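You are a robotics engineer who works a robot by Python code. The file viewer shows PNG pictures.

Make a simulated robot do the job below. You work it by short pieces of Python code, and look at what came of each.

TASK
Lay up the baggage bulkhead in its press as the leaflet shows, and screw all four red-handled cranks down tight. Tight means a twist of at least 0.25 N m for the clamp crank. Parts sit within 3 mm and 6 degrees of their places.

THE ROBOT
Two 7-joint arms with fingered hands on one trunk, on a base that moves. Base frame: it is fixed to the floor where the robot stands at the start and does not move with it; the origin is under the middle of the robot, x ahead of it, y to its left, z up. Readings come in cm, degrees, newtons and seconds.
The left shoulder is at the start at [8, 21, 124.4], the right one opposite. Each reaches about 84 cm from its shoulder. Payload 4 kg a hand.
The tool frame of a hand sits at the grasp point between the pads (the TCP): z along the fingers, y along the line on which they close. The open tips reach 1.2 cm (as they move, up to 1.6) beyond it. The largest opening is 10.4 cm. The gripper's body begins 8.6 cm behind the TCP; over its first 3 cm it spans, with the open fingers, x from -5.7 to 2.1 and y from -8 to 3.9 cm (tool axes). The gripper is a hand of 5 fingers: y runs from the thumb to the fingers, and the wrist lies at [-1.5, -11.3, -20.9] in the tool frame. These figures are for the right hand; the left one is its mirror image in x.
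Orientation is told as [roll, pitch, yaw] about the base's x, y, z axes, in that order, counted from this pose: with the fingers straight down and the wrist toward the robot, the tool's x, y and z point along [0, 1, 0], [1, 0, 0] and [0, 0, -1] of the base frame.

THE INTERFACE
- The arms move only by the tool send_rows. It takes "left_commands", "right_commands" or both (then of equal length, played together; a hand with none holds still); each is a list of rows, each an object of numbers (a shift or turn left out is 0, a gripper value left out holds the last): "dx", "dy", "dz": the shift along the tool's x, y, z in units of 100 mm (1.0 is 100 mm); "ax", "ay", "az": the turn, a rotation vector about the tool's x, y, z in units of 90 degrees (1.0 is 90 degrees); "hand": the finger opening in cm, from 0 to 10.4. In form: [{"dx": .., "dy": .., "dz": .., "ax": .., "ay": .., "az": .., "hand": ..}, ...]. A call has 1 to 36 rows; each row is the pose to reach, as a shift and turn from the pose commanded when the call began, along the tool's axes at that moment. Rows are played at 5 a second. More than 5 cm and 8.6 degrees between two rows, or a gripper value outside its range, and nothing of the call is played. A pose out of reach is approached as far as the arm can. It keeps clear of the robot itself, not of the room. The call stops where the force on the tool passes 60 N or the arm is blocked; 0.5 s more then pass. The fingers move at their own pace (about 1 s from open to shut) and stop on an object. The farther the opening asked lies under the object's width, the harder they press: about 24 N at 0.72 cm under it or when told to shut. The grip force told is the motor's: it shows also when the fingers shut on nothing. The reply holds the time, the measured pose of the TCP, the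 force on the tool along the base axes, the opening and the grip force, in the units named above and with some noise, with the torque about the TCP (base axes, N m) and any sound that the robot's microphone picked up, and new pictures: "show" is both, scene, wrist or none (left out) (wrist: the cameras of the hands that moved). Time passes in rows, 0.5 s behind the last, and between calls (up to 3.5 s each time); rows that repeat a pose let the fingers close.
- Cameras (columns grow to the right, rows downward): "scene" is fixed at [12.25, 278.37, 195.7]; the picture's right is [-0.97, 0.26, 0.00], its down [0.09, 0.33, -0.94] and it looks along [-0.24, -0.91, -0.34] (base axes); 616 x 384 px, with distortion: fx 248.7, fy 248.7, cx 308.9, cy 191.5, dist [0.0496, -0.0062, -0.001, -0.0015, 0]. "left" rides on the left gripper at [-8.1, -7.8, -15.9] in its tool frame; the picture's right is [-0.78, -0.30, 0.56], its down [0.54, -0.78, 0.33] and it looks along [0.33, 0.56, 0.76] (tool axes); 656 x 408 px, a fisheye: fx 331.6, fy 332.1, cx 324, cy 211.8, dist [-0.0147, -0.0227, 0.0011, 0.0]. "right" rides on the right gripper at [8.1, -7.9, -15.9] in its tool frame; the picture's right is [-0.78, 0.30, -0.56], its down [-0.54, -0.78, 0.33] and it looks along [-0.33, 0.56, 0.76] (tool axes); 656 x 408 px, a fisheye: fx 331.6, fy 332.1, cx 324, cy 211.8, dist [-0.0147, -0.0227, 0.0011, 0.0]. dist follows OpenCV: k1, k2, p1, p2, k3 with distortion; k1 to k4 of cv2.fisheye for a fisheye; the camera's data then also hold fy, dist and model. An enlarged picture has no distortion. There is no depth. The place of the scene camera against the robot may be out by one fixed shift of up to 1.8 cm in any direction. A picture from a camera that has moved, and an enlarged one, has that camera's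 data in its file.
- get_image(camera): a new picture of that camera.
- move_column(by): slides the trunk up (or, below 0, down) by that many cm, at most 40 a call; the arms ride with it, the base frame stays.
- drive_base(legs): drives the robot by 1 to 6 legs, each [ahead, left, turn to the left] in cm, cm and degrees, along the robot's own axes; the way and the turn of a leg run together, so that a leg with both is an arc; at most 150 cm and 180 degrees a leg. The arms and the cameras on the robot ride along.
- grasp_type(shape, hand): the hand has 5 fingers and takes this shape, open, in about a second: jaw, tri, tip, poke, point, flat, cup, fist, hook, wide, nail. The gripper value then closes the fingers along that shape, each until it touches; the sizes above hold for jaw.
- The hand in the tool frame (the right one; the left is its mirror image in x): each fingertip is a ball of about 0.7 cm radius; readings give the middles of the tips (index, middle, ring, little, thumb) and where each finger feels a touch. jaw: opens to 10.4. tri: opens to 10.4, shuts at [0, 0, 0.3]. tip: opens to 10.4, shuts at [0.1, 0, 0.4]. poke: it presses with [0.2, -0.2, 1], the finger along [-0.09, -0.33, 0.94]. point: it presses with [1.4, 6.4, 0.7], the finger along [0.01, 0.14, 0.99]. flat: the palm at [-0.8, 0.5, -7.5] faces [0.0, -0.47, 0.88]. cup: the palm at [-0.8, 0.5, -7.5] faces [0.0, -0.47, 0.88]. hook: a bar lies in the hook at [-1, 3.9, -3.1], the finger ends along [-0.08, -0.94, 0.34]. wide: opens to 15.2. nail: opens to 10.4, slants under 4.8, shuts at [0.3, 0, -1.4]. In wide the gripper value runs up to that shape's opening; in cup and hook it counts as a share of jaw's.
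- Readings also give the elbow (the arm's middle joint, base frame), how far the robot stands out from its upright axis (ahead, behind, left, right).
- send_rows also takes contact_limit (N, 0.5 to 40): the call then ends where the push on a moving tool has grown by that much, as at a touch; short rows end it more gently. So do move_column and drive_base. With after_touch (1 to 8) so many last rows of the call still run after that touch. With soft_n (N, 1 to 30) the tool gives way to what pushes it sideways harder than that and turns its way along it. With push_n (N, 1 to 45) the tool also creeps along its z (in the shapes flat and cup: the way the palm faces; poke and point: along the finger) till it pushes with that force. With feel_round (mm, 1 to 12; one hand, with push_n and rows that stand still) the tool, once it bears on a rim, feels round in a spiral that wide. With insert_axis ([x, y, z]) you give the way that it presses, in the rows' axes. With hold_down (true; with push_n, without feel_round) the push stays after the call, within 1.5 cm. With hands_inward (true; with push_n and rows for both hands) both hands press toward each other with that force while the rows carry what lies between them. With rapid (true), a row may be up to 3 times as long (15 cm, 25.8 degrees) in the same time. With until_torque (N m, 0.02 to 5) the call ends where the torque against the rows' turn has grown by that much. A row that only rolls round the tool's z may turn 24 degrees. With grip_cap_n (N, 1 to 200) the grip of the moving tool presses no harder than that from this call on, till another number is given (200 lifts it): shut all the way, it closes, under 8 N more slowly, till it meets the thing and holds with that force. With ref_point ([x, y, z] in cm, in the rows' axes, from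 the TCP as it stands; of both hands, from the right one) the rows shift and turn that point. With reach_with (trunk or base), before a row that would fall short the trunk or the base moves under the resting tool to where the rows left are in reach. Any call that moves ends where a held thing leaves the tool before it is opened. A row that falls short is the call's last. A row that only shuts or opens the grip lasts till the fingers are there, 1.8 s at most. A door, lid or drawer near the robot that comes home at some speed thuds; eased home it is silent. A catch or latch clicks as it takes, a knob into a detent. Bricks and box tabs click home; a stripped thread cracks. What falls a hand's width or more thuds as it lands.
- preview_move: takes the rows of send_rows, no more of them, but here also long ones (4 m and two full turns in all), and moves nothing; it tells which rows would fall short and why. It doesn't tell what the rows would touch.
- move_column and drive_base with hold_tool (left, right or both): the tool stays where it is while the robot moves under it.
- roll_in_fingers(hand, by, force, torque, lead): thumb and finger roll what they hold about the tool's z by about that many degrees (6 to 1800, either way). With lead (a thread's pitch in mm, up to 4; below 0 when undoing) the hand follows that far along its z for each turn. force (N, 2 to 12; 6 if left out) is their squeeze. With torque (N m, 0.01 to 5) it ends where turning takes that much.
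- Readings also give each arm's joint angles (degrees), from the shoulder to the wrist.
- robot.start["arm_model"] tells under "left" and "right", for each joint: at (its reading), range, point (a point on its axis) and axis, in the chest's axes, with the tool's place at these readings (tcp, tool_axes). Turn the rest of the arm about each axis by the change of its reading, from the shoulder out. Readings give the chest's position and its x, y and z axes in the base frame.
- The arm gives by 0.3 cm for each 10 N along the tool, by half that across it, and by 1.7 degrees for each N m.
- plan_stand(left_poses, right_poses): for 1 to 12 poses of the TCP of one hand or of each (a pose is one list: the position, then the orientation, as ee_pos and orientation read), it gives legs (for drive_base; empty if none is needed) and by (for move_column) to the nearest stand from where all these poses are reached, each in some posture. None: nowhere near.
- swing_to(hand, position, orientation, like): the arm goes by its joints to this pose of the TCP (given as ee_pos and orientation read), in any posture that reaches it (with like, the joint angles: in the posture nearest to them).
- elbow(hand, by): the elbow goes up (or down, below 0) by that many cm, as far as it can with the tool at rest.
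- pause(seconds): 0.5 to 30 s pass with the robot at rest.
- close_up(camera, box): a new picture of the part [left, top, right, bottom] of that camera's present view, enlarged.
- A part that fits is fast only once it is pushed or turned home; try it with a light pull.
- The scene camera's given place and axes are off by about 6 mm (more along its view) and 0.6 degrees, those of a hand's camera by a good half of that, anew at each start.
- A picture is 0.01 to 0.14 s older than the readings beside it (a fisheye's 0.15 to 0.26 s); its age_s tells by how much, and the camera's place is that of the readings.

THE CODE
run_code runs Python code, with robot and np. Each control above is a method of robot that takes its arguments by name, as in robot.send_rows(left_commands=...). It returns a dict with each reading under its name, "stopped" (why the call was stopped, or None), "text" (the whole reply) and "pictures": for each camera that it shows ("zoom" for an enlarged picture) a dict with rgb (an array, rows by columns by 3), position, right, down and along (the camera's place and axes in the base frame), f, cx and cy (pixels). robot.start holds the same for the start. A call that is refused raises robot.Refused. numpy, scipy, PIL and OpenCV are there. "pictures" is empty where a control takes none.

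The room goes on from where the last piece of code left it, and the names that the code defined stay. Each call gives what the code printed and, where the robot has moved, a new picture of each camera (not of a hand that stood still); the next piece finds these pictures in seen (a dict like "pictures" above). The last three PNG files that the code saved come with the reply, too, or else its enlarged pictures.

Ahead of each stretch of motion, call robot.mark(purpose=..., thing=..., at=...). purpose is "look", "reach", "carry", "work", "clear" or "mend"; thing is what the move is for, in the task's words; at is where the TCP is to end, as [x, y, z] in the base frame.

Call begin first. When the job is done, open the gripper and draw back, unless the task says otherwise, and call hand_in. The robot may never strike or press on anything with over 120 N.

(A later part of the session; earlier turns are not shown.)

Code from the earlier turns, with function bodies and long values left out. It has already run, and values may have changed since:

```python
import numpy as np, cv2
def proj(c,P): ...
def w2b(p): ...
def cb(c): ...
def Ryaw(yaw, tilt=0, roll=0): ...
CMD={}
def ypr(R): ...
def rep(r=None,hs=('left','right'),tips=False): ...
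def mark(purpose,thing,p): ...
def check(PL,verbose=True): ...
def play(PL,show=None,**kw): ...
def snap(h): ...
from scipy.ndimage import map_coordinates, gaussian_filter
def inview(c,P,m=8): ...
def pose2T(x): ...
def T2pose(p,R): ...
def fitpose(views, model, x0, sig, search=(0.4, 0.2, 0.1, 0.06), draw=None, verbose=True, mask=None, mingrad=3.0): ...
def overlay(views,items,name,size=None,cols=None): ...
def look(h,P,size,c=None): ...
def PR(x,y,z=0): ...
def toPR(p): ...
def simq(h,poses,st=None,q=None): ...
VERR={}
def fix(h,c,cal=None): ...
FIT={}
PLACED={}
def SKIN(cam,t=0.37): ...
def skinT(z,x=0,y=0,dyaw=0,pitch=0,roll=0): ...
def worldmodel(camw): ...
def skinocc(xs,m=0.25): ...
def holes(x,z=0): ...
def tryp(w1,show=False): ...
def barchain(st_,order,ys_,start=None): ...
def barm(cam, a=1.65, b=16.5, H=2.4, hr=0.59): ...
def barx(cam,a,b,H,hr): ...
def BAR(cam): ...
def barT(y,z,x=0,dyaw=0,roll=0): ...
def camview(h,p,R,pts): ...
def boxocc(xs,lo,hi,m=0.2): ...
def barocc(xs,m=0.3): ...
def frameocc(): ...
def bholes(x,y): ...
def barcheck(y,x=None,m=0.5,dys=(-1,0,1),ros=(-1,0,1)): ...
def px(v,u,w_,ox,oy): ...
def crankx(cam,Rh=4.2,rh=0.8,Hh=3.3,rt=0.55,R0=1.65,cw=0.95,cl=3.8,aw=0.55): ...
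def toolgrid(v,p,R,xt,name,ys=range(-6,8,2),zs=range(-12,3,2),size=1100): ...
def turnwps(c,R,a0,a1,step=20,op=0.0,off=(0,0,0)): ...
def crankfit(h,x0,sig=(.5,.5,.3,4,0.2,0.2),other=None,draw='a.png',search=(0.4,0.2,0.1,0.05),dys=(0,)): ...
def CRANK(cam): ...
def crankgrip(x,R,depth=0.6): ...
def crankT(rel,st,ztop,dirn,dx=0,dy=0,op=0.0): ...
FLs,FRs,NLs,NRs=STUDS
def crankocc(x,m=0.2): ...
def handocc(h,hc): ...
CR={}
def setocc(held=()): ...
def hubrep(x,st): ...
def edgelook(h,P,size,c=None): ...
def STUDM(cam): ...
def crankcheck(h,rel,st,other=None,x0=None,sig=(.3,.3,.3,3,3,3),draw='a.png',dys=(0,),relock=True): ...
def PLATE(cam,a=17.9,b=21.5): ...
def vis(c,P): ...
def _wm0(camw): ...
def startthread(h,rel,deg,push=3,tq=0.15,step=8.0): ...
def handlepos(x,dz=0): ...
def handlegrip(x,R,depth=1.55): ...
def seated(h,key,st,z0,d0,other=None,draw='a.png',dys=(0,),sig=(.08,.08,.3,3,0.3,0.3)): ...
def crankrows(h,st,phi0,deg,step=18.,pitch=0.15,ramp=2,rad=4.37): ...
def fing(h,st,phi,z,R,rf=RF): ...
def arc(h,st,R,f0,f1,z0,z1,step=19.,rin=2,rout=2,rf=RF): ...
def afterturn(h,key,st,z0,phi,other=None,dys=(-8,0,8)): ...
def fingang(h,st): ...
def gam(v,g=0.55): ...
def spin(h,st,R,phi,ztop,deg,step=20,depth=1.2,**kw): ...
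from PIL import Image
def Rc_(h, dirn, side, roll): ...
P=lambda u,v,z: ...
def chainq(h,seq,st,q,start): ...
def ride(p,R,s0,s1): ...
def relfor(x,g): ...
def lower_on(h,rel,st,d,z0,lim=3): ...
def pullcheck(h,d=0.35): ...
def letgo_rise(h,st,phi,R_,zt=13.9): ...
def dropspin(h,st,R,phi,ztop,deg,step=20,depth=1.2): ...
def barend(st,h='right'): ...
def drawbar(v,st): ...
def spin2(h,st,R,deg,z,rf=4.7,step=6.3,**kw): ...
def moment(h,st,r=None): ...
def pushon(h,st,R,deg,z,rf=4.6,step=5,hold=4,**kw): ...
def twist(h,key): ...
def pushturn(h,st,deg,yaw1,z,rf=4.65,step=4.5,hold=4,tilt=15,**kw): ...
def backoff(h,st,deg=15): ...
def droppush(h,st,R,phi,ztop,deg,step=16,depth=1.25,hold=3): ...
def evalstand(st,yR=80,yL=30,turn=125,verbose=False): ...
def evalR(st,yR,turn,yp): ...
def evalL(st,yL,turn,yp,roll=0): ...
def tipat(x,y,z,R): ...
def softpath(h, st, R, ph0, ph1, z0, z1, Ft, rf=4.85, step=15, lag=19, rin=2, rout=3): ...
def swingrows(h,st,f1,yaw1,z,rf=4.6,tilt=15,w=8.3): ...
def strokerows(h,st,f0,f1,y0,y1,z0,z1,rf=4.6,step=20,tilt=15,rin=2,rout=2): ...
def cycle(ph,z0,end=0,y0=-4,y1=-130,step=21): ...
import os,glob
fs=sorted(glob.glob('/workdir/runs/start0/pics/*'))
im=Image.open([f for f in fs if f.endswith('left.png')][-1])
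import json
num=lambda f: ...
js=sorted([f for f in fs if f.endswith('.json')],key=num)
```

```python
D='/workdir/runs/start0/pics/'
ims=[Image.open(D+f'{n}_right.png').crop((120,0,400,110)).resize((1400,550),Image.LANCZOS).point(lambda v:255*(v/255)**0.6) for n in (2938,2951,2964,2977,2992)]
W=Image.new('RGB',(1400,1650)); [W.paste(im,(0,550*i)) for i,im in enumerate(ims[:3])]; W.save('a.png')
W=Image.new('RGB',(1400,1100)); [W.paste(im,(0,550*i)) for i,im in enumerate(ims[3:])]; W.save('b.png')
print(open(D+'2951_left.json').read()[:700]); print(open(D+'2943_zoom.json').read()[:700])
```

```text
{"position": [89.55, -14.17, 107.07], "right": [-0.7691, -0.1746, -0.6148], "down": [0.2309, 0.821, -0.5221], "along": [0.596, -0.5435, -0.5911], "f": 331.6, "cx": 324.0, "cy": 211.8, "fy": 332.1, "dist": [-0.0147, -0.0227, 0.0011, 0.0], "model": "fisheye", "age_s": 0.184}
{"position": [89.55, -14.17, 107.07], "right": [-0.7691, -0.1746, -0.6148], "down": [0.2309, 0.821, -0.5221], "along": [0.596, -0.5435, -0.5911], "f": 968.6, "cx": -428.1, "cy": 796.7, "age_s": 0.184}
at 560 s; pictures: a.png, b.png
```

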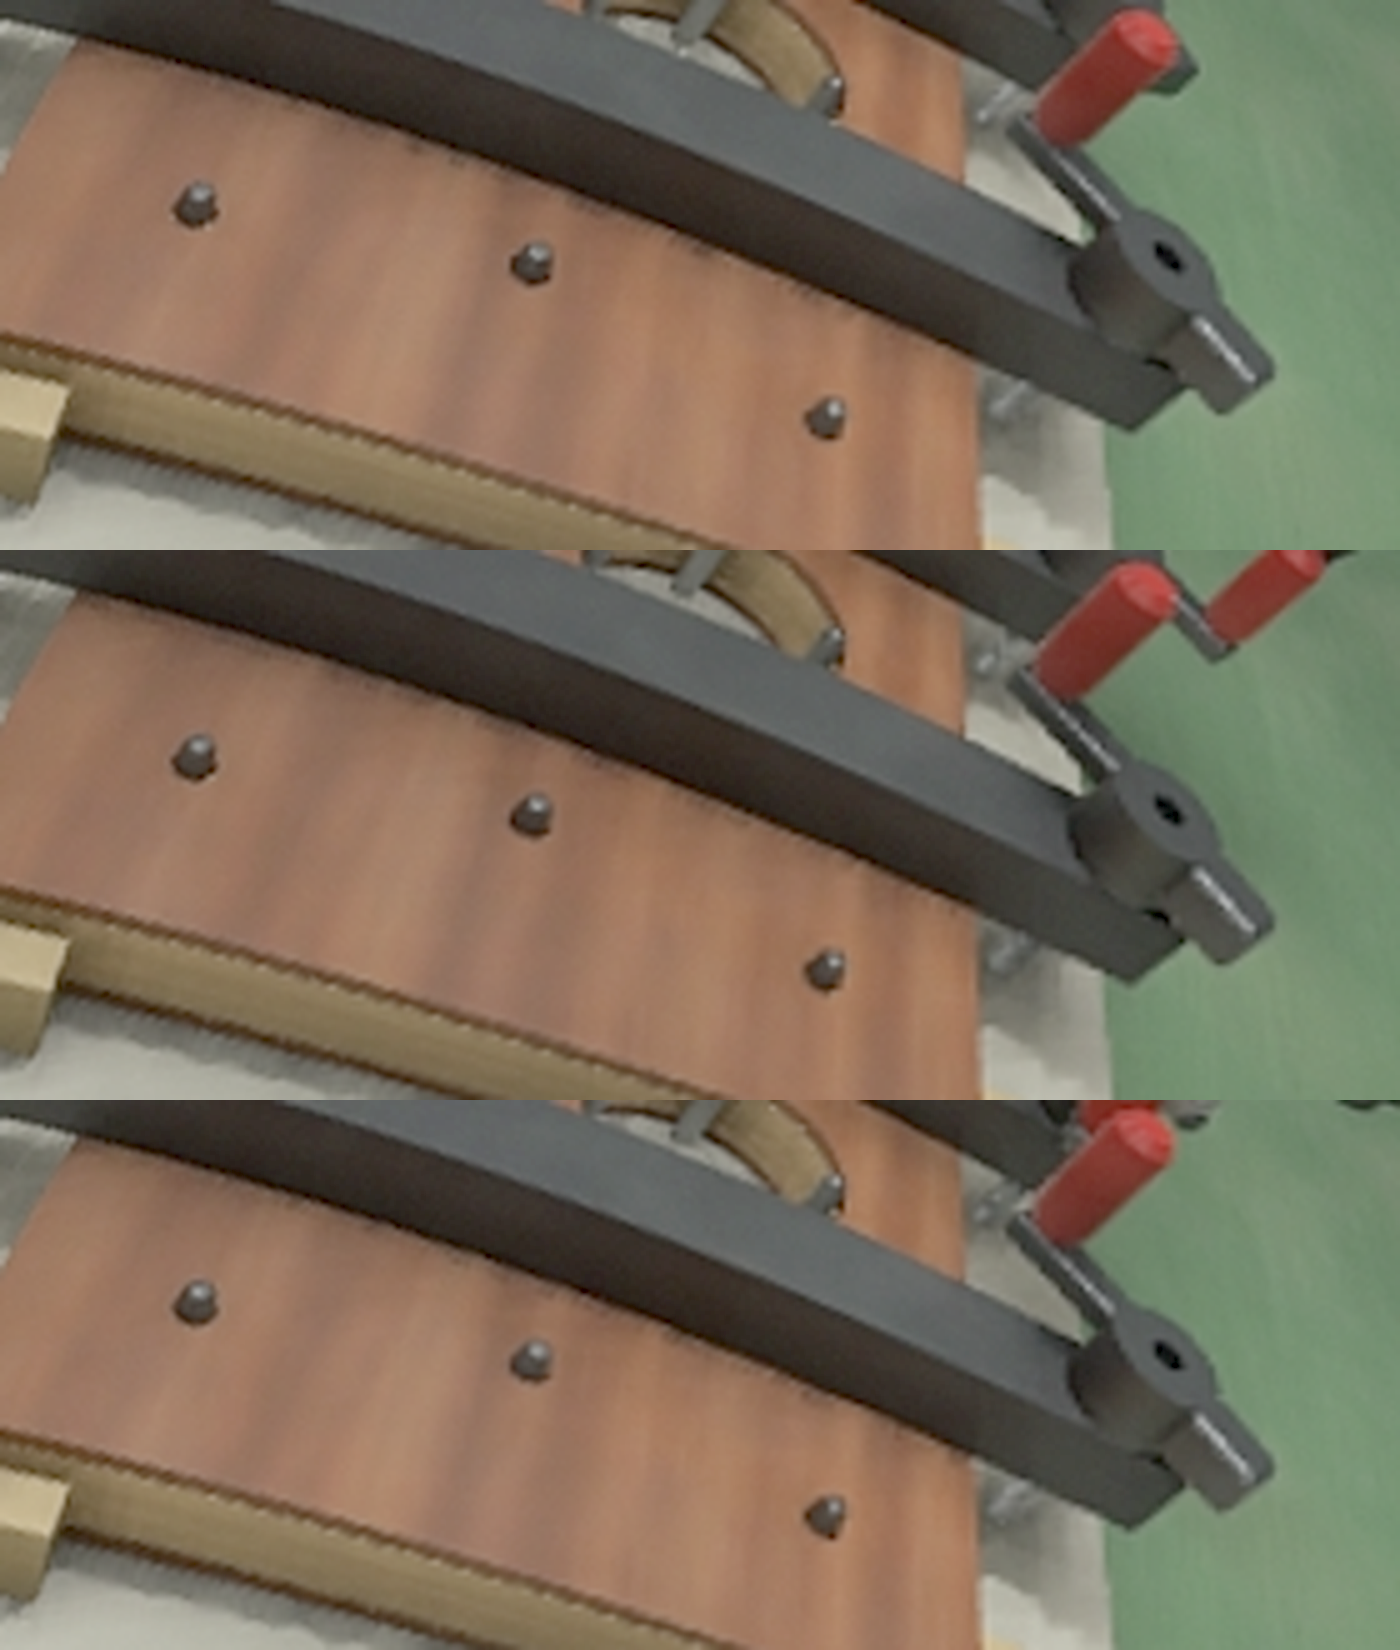

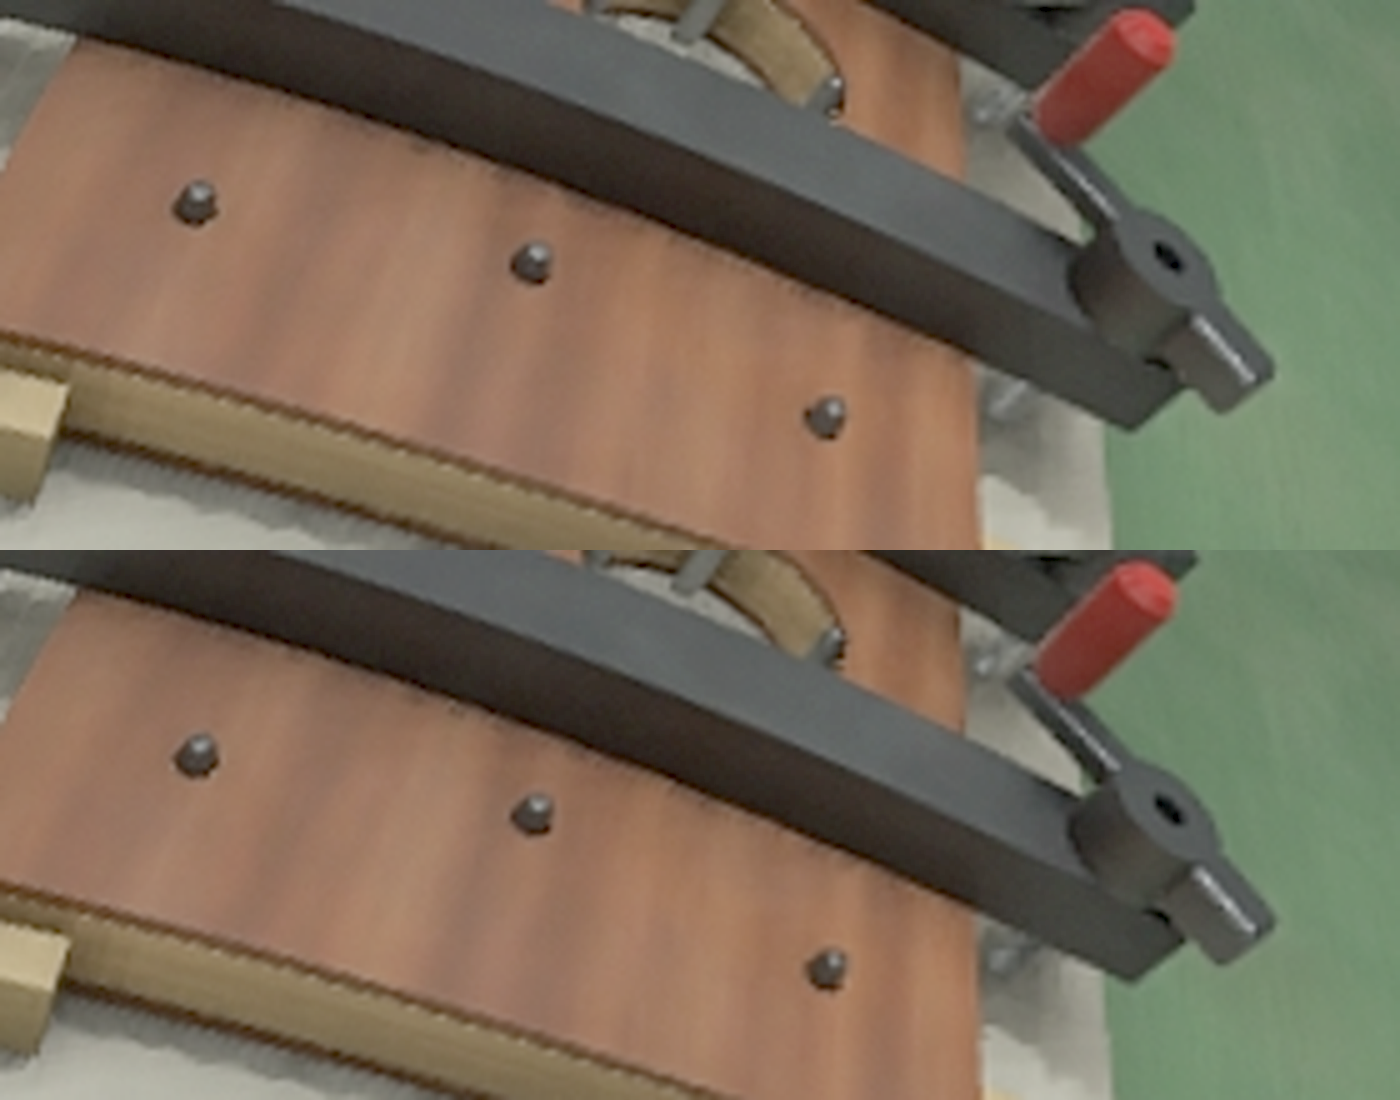

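```python
def loadpic(n,kind):
    d=json.load(open(D+f'{n}_{kind}.json')); d={k:(np.array(v) if isinstance(v,list) else v) for k,v in d.items()}; d['rgb']=np.array(Image.open(D+f'{n}_{kind}.png').convert('RGB')); return d
def stageviews(n0,n1,h='left'):
    ref=json.load(open(D+f'{n0}_{h}.json'))['position']; vs=[]
    for n in range(n0,n1):
        if os.path.exists(D+f'{n}_zoom.json'):
            d=loadpic(n,'zoom')
            if np.allclose(d['position'],ref,atol=0.05): vs.append(fix(h,cb(d)))
    return vs,fix(h,cb(loadpic(n0,h)))
VERR.pop('left',None)
ST={'before':(2913,2923),'-39':(2942,2951),'-107':(2955,2964),'-140':(2968,2977),'released':(2994,3003)}
SV={k:stageviews(*v) for k,v in ST.items()}
def barat(l):  # lifted by l at the near stud, pivoting on the skin's far edge
    th=np.degrees(l/25.75); return PLACED['Bb0']+[0.042*l*2.2,0,l*11.5/25.75,0,0,-th]
for k,(vs,fe) in SV.items():
    xs_=fitpose(vs+[fe],SKIN,PLACED['A'],(.4,.4,.4,.5,.5,.5),search=(0.4,0.2,0.1,0.05),verbose=False)
    dq=xs_-PLACED['A']; sc=[]
    qs,Qs=pose2T(xs_); q0,Q0=pose2T(PLACED['A'])
    for l in np.arange(0,1.25,0.1):
        qb,Qb=pose2T(barat(l)); xb_=T2pose(qs+Qs@Q0.T@(qb-q0),Qs@Q0.T@Qb)
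        xx=fitpose(vs+[fe],BAR,xb_,(.05,.1,.03,.2,.5,.02),search=(0.1,0.05),verbose=False); sc.append(sum(a for a,b in FIT['inl']))
    print(k,len(vs),dq.round(2),sc)
```

```text
before 7 [-0.11  0.1  -0.07  0.29  0.61  0.08] [145, 148, 147, 146, 144, 144, 143, 144, 142, 140, 136, 129, 132]
-39 7 [-0.05 -0.03 -0.01  0.21  0.6   0.02] [119, 110, 103, 96, 101, 104, 103, 102, 102, 103, 104, 99, 98]
-107 7 [-0.04  0.19  0.01  0.14  0.72  0.09] [90, 101, 107, 112, 104, 113, 114, 109, 110, 112, 111, 109, 29]
-140 7 [0.09 0.06 0.05 0.22 0.68 0.1 ] [128, 127, 113, 110, 113, 122, 116, 113, 114, 119, 113, 98, 63]
released 7 [ 0.17 -0.14  0.18  0.68  0.5  -0.1 ] [142, 147, 135, 135, 138, 140, 141, 142, 141, 143, 143, 149, 148]
at 560 s; pictures: none, as the robot has not moved
```

```python
tiles_=[]
for k,(vs,fe) in SV.items():
    # the zoom that sees most of the near half of the left bar
    pts=[PR(x_,6.8,5.1) for x_ in (-14,-11,-8,-5,-2)]
    sc=[sum(inview(v,p,5) for p in pts)+0.3*sum(inview(v,PR(x_,6.8,5.1),5) for x_ in (1,4)) for v in vs]; v=vs[int(np.argmax(sc))]; tiles_.append(v); print(k,np.round(sc,1))
overlay(tiles_[:4],[(BAR,PLACED['Bb0']),(SKIN,PLACED['A'])],'a.png',cols=2)
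W=Image.new('RGB',(1312,1224))
for i,n in enumerate((2938,2951,2964,2977,2992)): W.paste(Image.open(D+f'{n}_left.png'),(656*(i%2),408*(i//2)))
W.save('b.png')
```

```text
before [0.  1.6 0.  0.  1.6 0.  0. ]
-39 [0.  0.  0.6 0.  0.  0.  0. ]
-107 [0.  0.  0.  0.3 0.  0.  0. ]
-140 [0.  0.  0.3 0.  0.  0.3 0. ]
released [0.  0.  0.  0.6 0.  0.  0. ]
at 560 s; pictures: a.png, b.png
```

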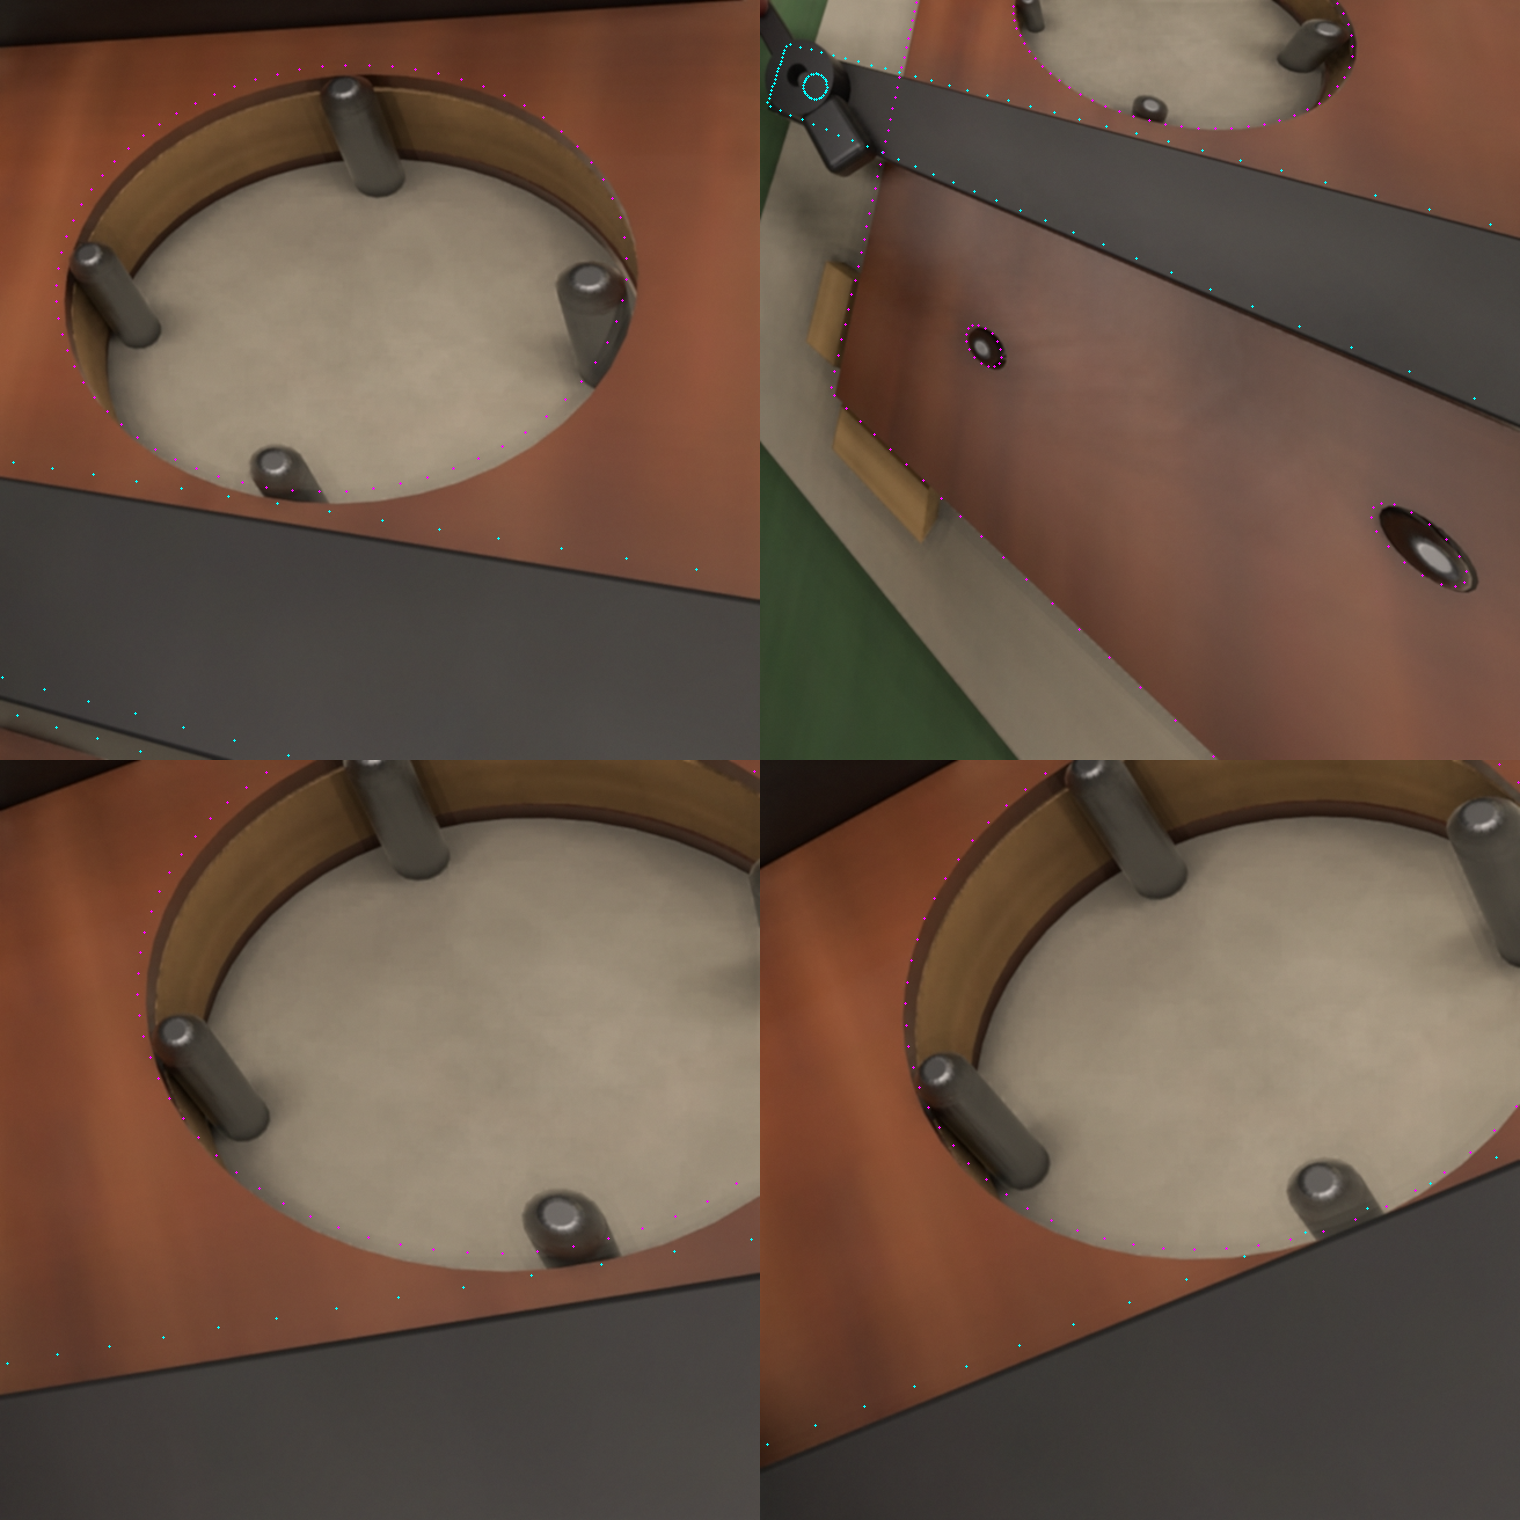

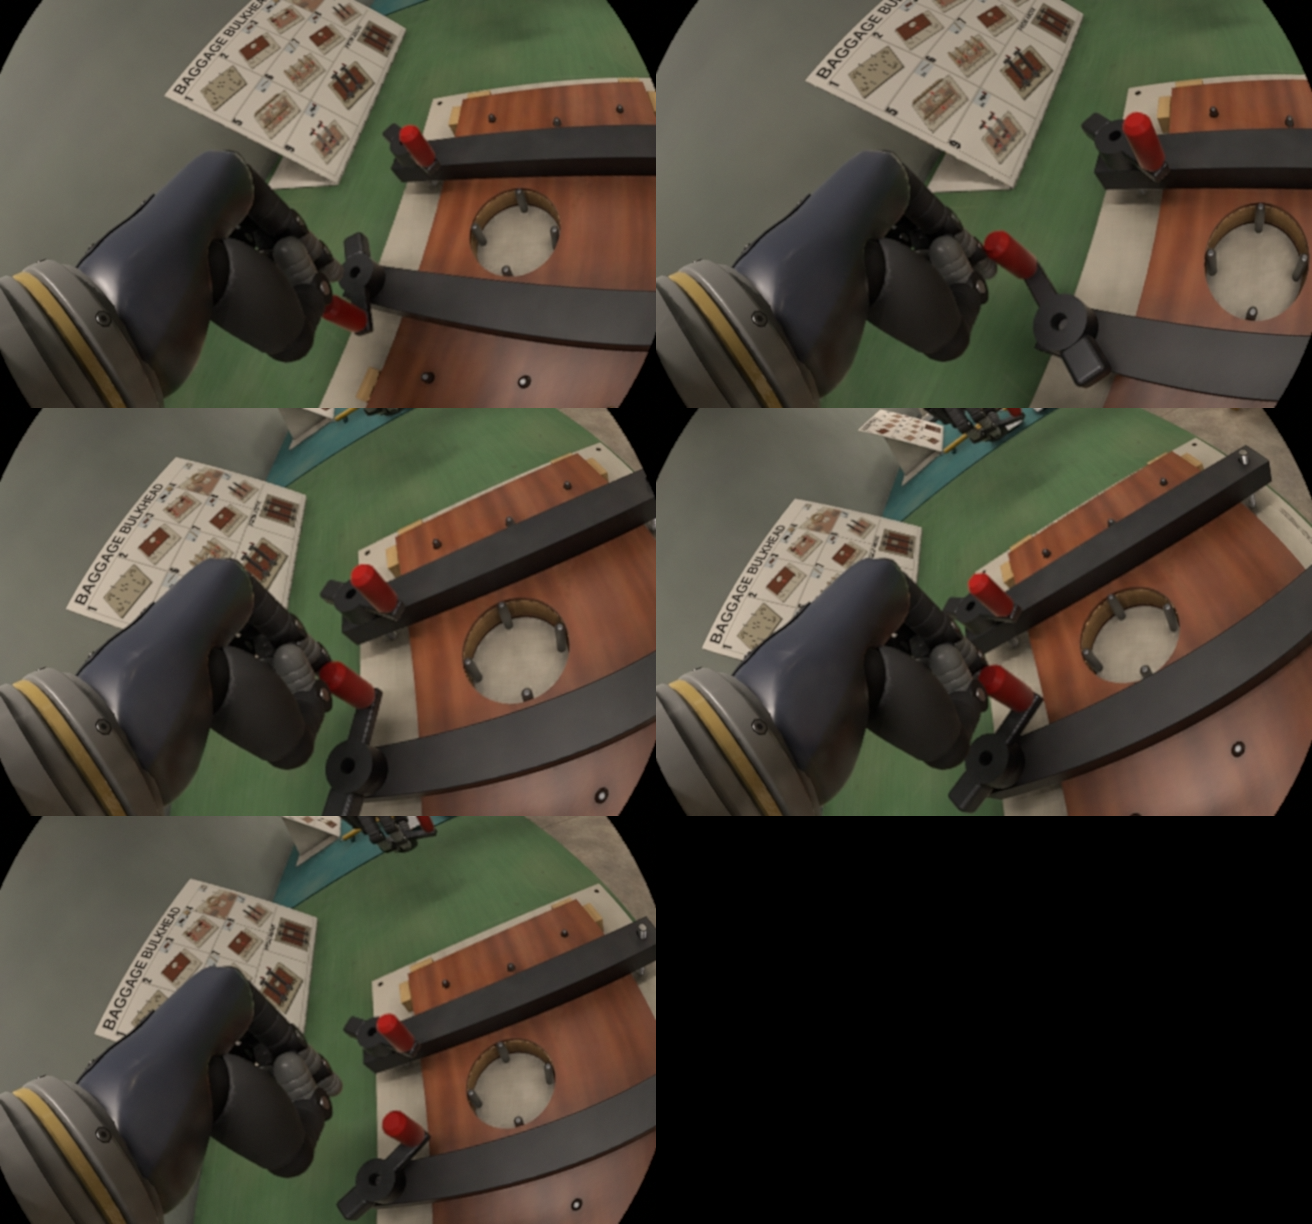

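```python
from scipy.optimize import fsolve
def barprofile(c,xsam):
    img=c['rgb'].astype(float); red=gaussian_filter(img[...,0]-img[...,2],0.6); out=[]
    cam=toPR(c['position'])
    for x_ in xsam:
        es=[]
        for side in (-1,1):
            ys=6.8+side*np.arange(0.8,3.6,0.02); vals=[]
            for dx in np.linspace(-0.8,0.8,9):
                uv=np.array([proj(c,PR(x_+dx,y_,5.1)) for y_ in ys])
                if uv[:,0].max()>654 or uv[:,1].max()>406: continue
                vals.append(map_coordinates(red,[uv[:,1],uv[:,0]],order=1))
            if len(vals)<5: es=None; break
            v=np.mean(vals,0); lo=np.median(v[:15]); k0=np.argmax(v>lo+12); hi=v[min(len(v)-1,k0+14)]; th=(lo+hi)/2; k=np.argmax(v>th); es.append(ys[k-1]+(ys[k]-ys[k-1])*(th-v[k-1])/(v[k]-v[k-1]))
        if es is None: out.append(np.nan); continue
        def eq(u):
            yc,l=u; f=lambda y,z: cam[1]+(y-cam[1])*(cam[2]-5.1)/(cam[2]-z)
            return [f(yc-1.68,5.1+l)-es[0], max(f(yc+1.68,5.1+l),f(yc+1.68,2.7+l))-es[1]]
        out.append(fsolve(eq,[6.8,0])[1])
    return np.round(out,2)
xsam=[10,8,6,-1,-3,-5,-7,-9]
print(xsam)
for k,(n0,n1) in ST.items():
    res=[barprofile(fix('left',cb(loadpic(n,'left'))),xsam) for n in range(n0-1,n1+1) if os.path.exists(D+f'{n}_left.json')]
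    print(k,len(res),np.nanmean(res,0).round(2))
```

```text
[10, 8, 6, -1, -3, -5, -7, -9]
code297:26: RuntimeWarning: Mean of empty slice
  print(k,len(res),np.nanmean(res,0).round(2))
before 4 [-0.9  -0.98 -1.52 -2.08 -1.76 -2.08 -2.1    nan]
-39 4 [-0.13   nan   nan   nan   nan   nan   nan   nan]
-107 4 [  nan -1.12 -1.2  -1.04 -0.82   nan   nan   nan]
-140 4 [-0.17 -0.23 -2.44 -1.38 -0.53 -1.09   nan   nan]
released 4 [-0.8  -0.88 -0.93 -0.76 -0.72 -0.67   nan   nan]
at 560 s; pictures: none, as the robot has not moved
```

```python
def partstroke(ph,z0,deg,y0,y1,swing=True,hold=4,step=12,lag=17,rf=4.55):
    r1=swingrows('left',NLs,ph+30,y0,z0+2.7) if swing else []
    f0=ph+30 if swing else fingang('left',NLs)[0]; f0=ph+((f0-ph+180)%360-180)
    if not swing: y0=ypr(CMD['left'][1])[0]
    r2=strokerows('left',NLs,f0,ph-deg+lag,y0,y1,z0+2.7,z0+2.7-0.15*deg/360,rf=rf,step=step,rout=3)
    rows=r1+r2+[r2[-1]]*hold
    s=simq('left',rows); print(len(r1),len(r2),s[:,3].min().round(),s[:,4].max().round(2),s[:,2].min().round(),s[-1].round()); assert len(rows)<=36 and s[:,3].min()>10 and check({'left':rows})
    mark('work','crank',rows[-1][0]); r=play({'left':rows}); rep(r,('left',),True)
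    VERR.pop('left',None); VERR.pop('right',None)
    fa=fingang('left',NLs); x=afterturn('left','NL',NLs,z0-0.15*deg/360,fa[0]-15,other='right'); print(fingang('left',NLs)); twist('left','NL'); return x
x=partstroke(1.3,7.29,80,-4,-32)
vs=[look('right',PR(*NLs,4.0),4),look('right',PR(-11.5,2,2.0),4),look('right',PR(11.5,6.8,4.0),5),look('left',PR(-11.5,10,3.0),5)]
overlay(vs,[(BAR,PLACED['Bb0'])],'b.png',cols=2)
```

```text
17 10 27.0 0.0 105.0 [-32.  42. 108.  54.   0.  17.  47. -88.  93.   8. -58.  53.]
  > left_mean force: [0.13, 0.09, 0.05]
  > right_mean force: [-0.31, 0.15, -1.12]
  > right_touch: [[0.77, 1.34, 0.42], [-0.6, 1.17, 0.42], -, -, [0.08, -1.7, 0.34]]
  > left joints allow a turn about the tool's z of: [40.0, -150.0]
t 566.8 stand [-60.19  12.5    0.   128.09]
left p [-11.65   2.59  94.08] ypr [-32.2  14.9   0.3] | meas-cmd [ 0.41 -0.05  0.07] [ 0.3 -0.1 -0.1]
    F [-0.5 -0.6 -0.2] T [-0.02 -0.02  0.  ] open 0.0 grip 0.1 poke elbow [-31.  42. 108.] q [ 17.  48. -88.  94.   9. -58.  53.]
    tips [[-0.34, -0.02, 0.38], [0.84, -0.42, -4.69], [2.58, -0.76, -5.63], [3.72, -0.87, -6.18], [-0.65, -0.25, -4.03]]
lock left [(51, 76), (48, 94), (15, 35), (18, 21), (14, 18), (9, 9)] err [-0.01  0.04  0.05 -0.06 -0.01 -0.05]
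   actual-cmd [ 0.36 -0.18  0.19] [ 0.32 -0.06 -0.15]
crank [-14.29   6.55  90.9  -77.01   0.06   0.17] [(27, 148), (73, 152)]
hub bottom - stud [0.07 0.08 5.14] axis tilt xy [-0.1 -0.1] dir -77.0
(np.float64(-59.030237271859185), np.float64(4.882678984060034), np.float64(10.149228465646146))
F bench [0.1  0.12 0.05] handle -77.0 twist 0.006 (at handle centre 0.005 )
at 567 s; pictures: scene, left, a.png, b.png
```

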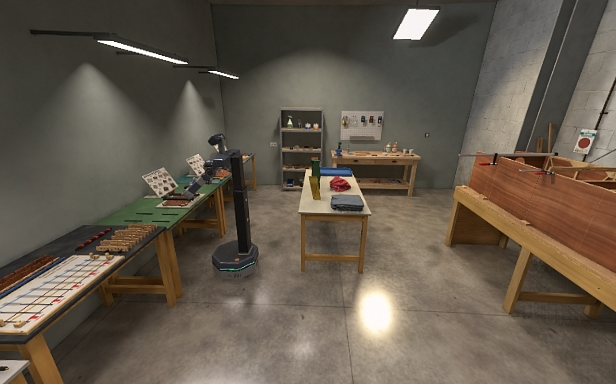

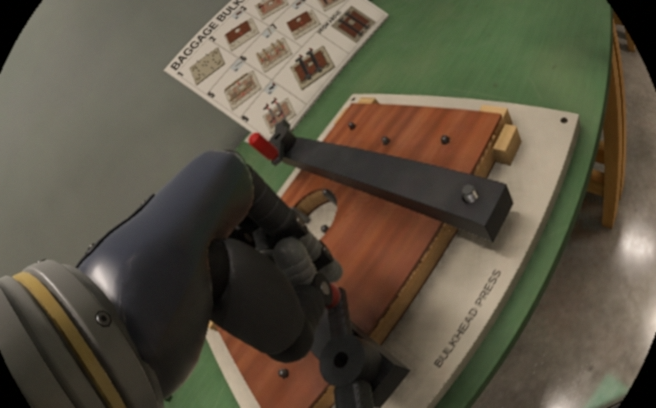

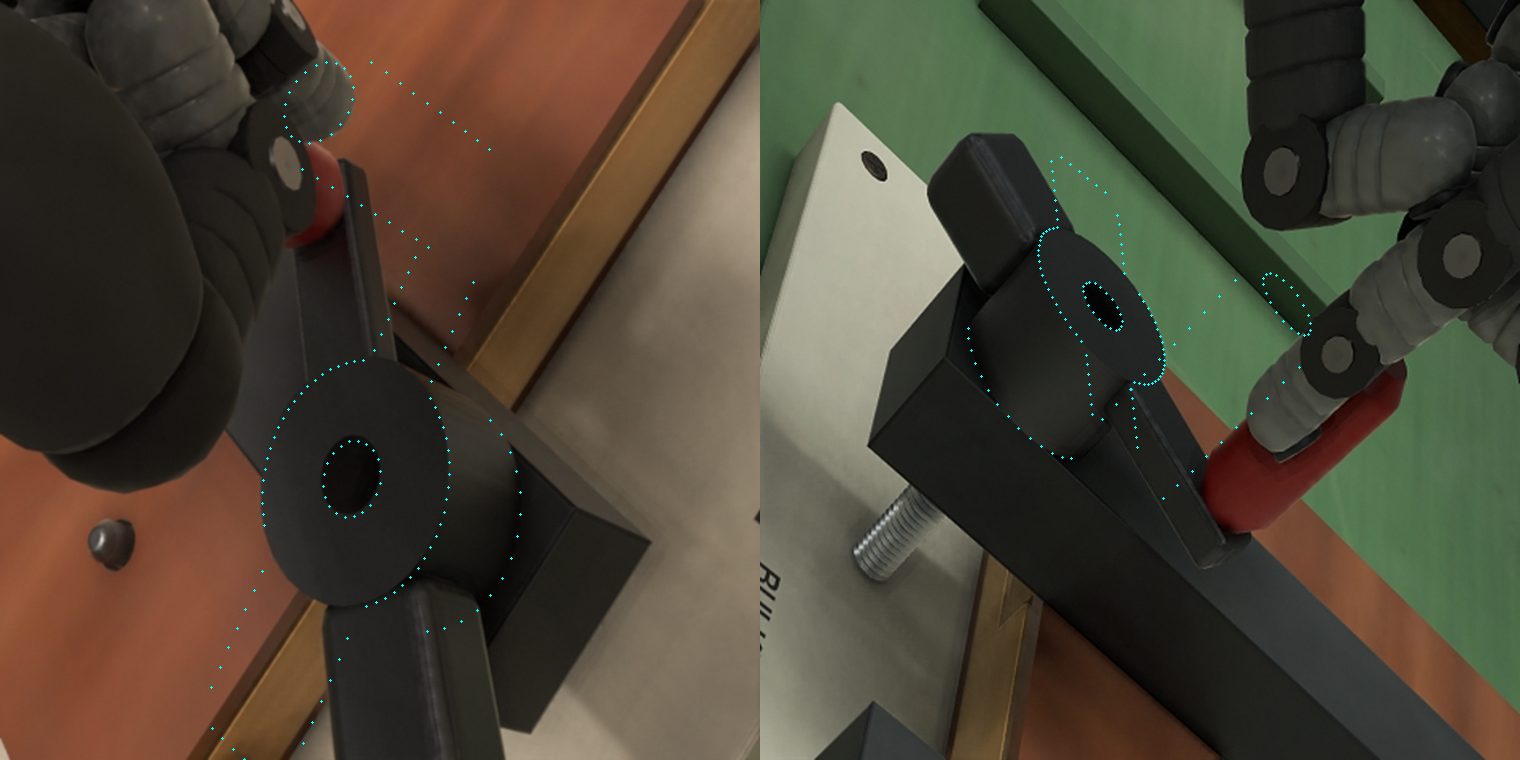

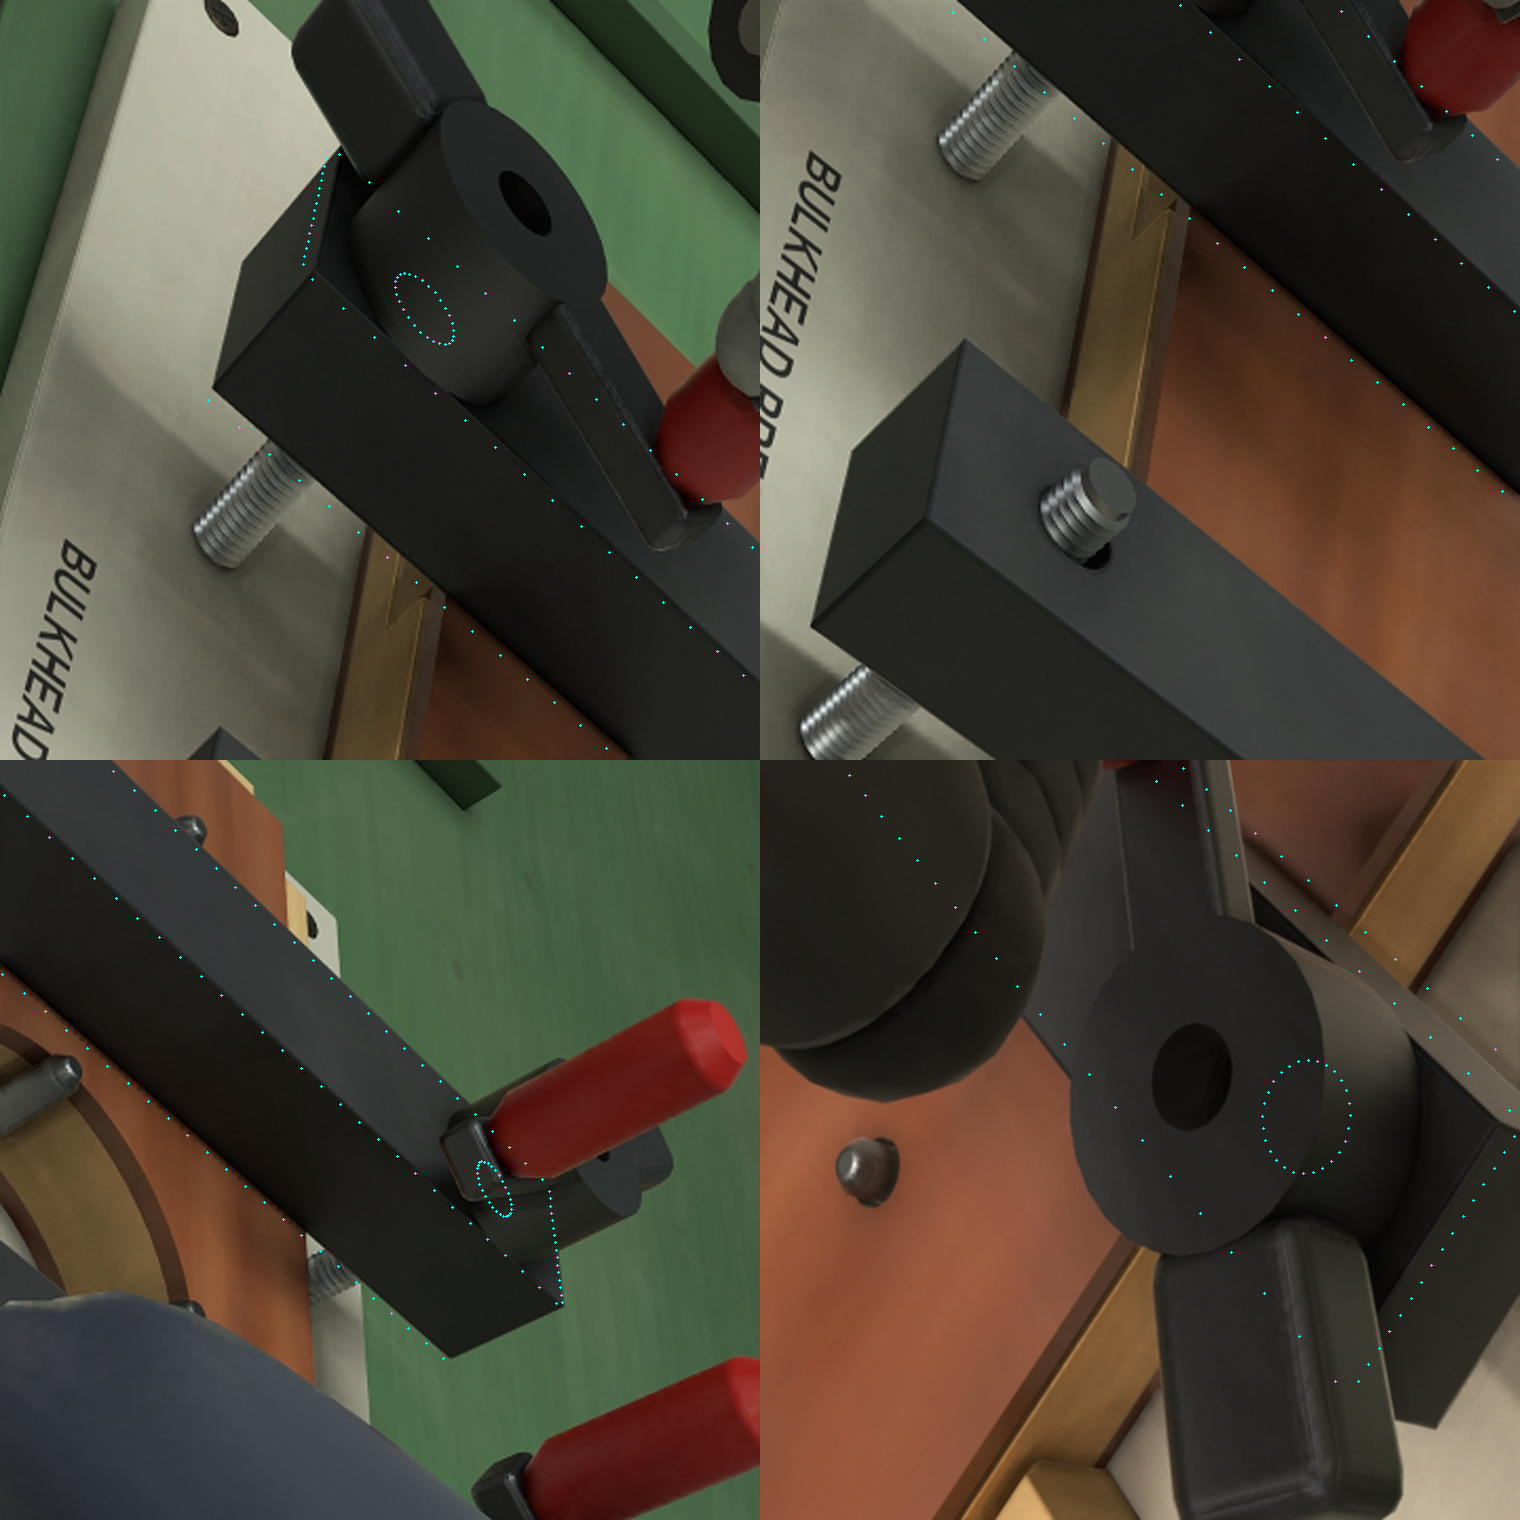

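```python
x=afterturn('left','NL',NLs,7.25,-40,other='right',dys=(-10,-5,0,5,10)); print(fingang('left',NLs))
# relative heights in one picture of the right camera: stud tip of NR, NL hub, FL hub
c=snap('right')
v=look('right',PR(*NLs,7.0),5,c); xx=fitpose([v],CRANK,np.r_[PR(*NLs,7.25),x[3],0,0],(.05,.01,.3,2,.3,.3),search=(0.3,0.15,0.08,0.05),verbose=False); print('NL',toPR(xx[:3]).round(2),xx[3:].round(1),FIT['inl'])
v=look('right',PR(*FLs,7.0),5,c); xx=fitpose([v],CRANK,np.r_[PR(*FLs,7.0),-141,0,0],(.1,.01,.3,2,.3,.3),search=(0.3,0.15,0.08,0.05),verbose=False); print('FL',toPR(xx[:3]).round(2),xx[3:].round(1),FIT['inl'])
```

```text
lock left [(51, 76), (48, 94), (15, 35), (19, 21), (14, 18), (9, 9)] err [-0.01  0.04  0.04 -0.06 -0.01 -0.05]
   actual-cmd [-0.  0. -0.] [-0.  0.  0.]
crank [-14.29   6.56  90.89 -36.25  -0.21   0.33] [(43, 145), (106, 152)]
hub bottom - stud [0.08 0.09 5.14] axis tilt xy [-0.4 -0.1] dir -36.2
(np.float64(-59.03298883760349), np.float64(4.882418399284414), np.float64(10.149094174700608))
NL [-14.13   7.07   7.06] [-35.8  -0.    0.4] [(103, 152)]
FL [14.22  6.81  7.12] [-141.4    0.5    0.2] [(90, 152)]
at 567 s; pictures: a.png
```

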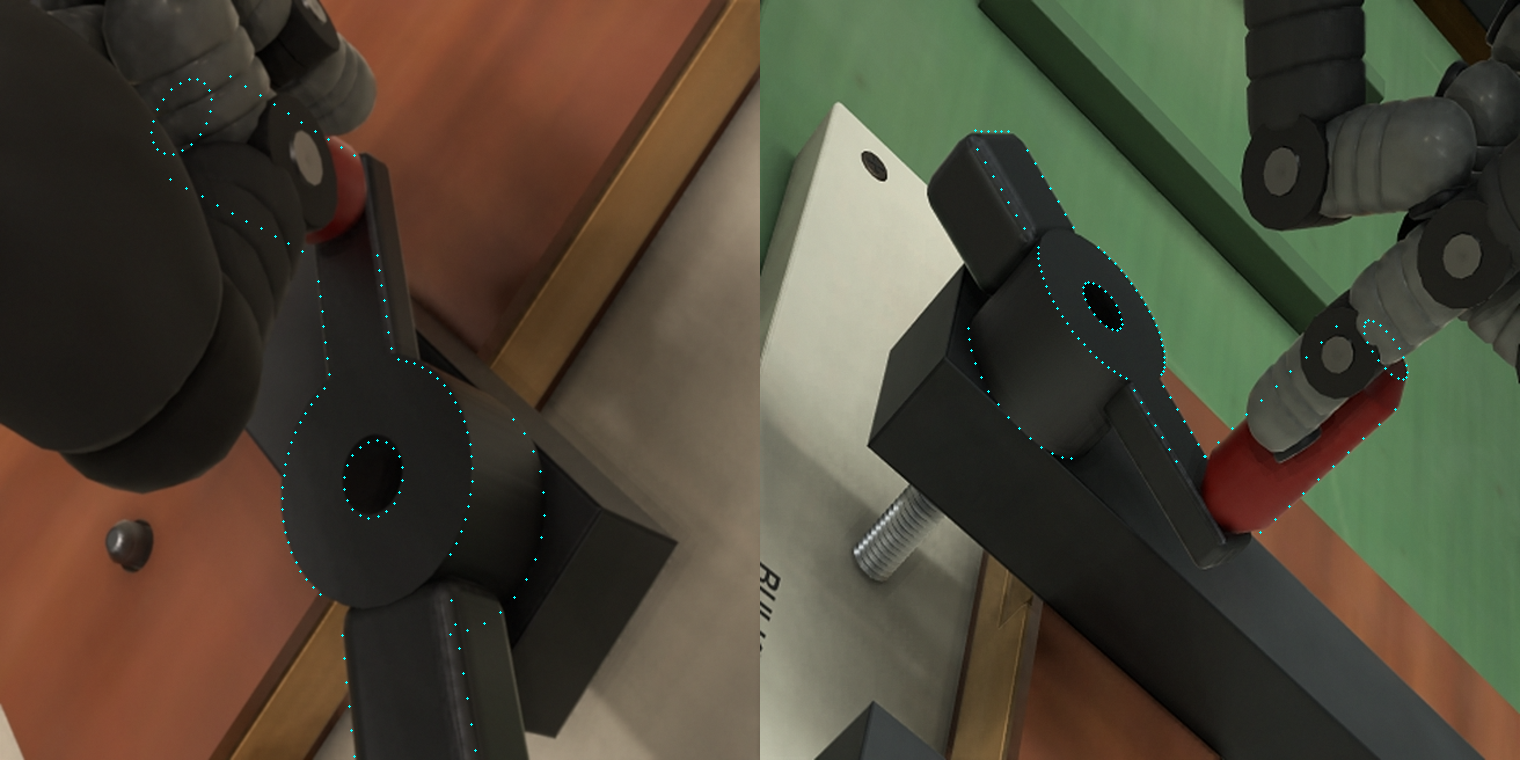

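```python
CR['NL']=np.r_[PR(*NLs,7.22),-36,0,0]
pts=[(-57,5.7,-30),(-49,6.5,-26),(-36,6.7,-21),(-22,6.4,-16),(-11,5.5,-12),(-6,4.6,-10),(-6,4.3,-10)]
rows=[fing('left',NLs,a,10.05-0.02*i,Ryaw(y,15,0),r_)+(0.0,) for i,(a,r_,y) in enumerate(pts)]
s=simq('left',rows); assert s[:,3].min()>10 and check({'left':rows})
mark('mend','crank',rows[-1][0]); r=play({'left':rows}); rep(r,('left',),True)
VERR.pop('left',None); VERR.pop('right',None)
x=afterturn('left','NL',NLs,7.22,-36,dys=(0,)); print(fingang('left',NLs))
```

```text
> right_touch: [[0.81, 1.2, 0.38], [-0.59, 1.26, 0.4], -, -, [0.17, -1.7, 0.28]]
  > left joints allow a turn about the tool's z of: [70.0, -150.0]
t 568.5 stand [-60.19  12.49   0.   128.12]
left p [-9.95  6.43 93.87] ypr [-10.   15.   -0.5] | meas-cmd [ 0.07  0.19 -0.11] [-0.5  0.1 -0.1]
    F [-0.2 -0.4  0. ] T [-0.01 -0.01  0.04] open 0.0 grip 0.0 poke elbow [-33.  40. 106.] q [ 14.  44. -84.  94.  -4. -74.  69.]
    tips [[-0.34, -0.02, 0.38], [0.84, -0.42, -4.69], [2.58, -0.76, -5.63], [3.72, -0.87, -6.18], [-0.65, -0.25, -4.03]]
lock left [(44, 64), (44, 92), (39, 45), (32, 53), (22, 33), (1, 12)] err [ 0.02 -0.09 -0.08 -0.19  0.01 -0.04]
   actual-cmd [0.07 0.13 0.03] [-0.52 -0.02 -0.05]
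crank [-14.38   6.45  91.07 -36.33   0.14  -0.19] [(104, 144)]
hub bottom - stud [-0.03 -0.02  5.32] axis tilt xy [0.2 0.1] dir -36.3
(np.float64(-4.182921449996779), np.float64(4.361162319897578), np.float64(9.964762008540546))
at 569 s; pictures: scene, left, a.png
```

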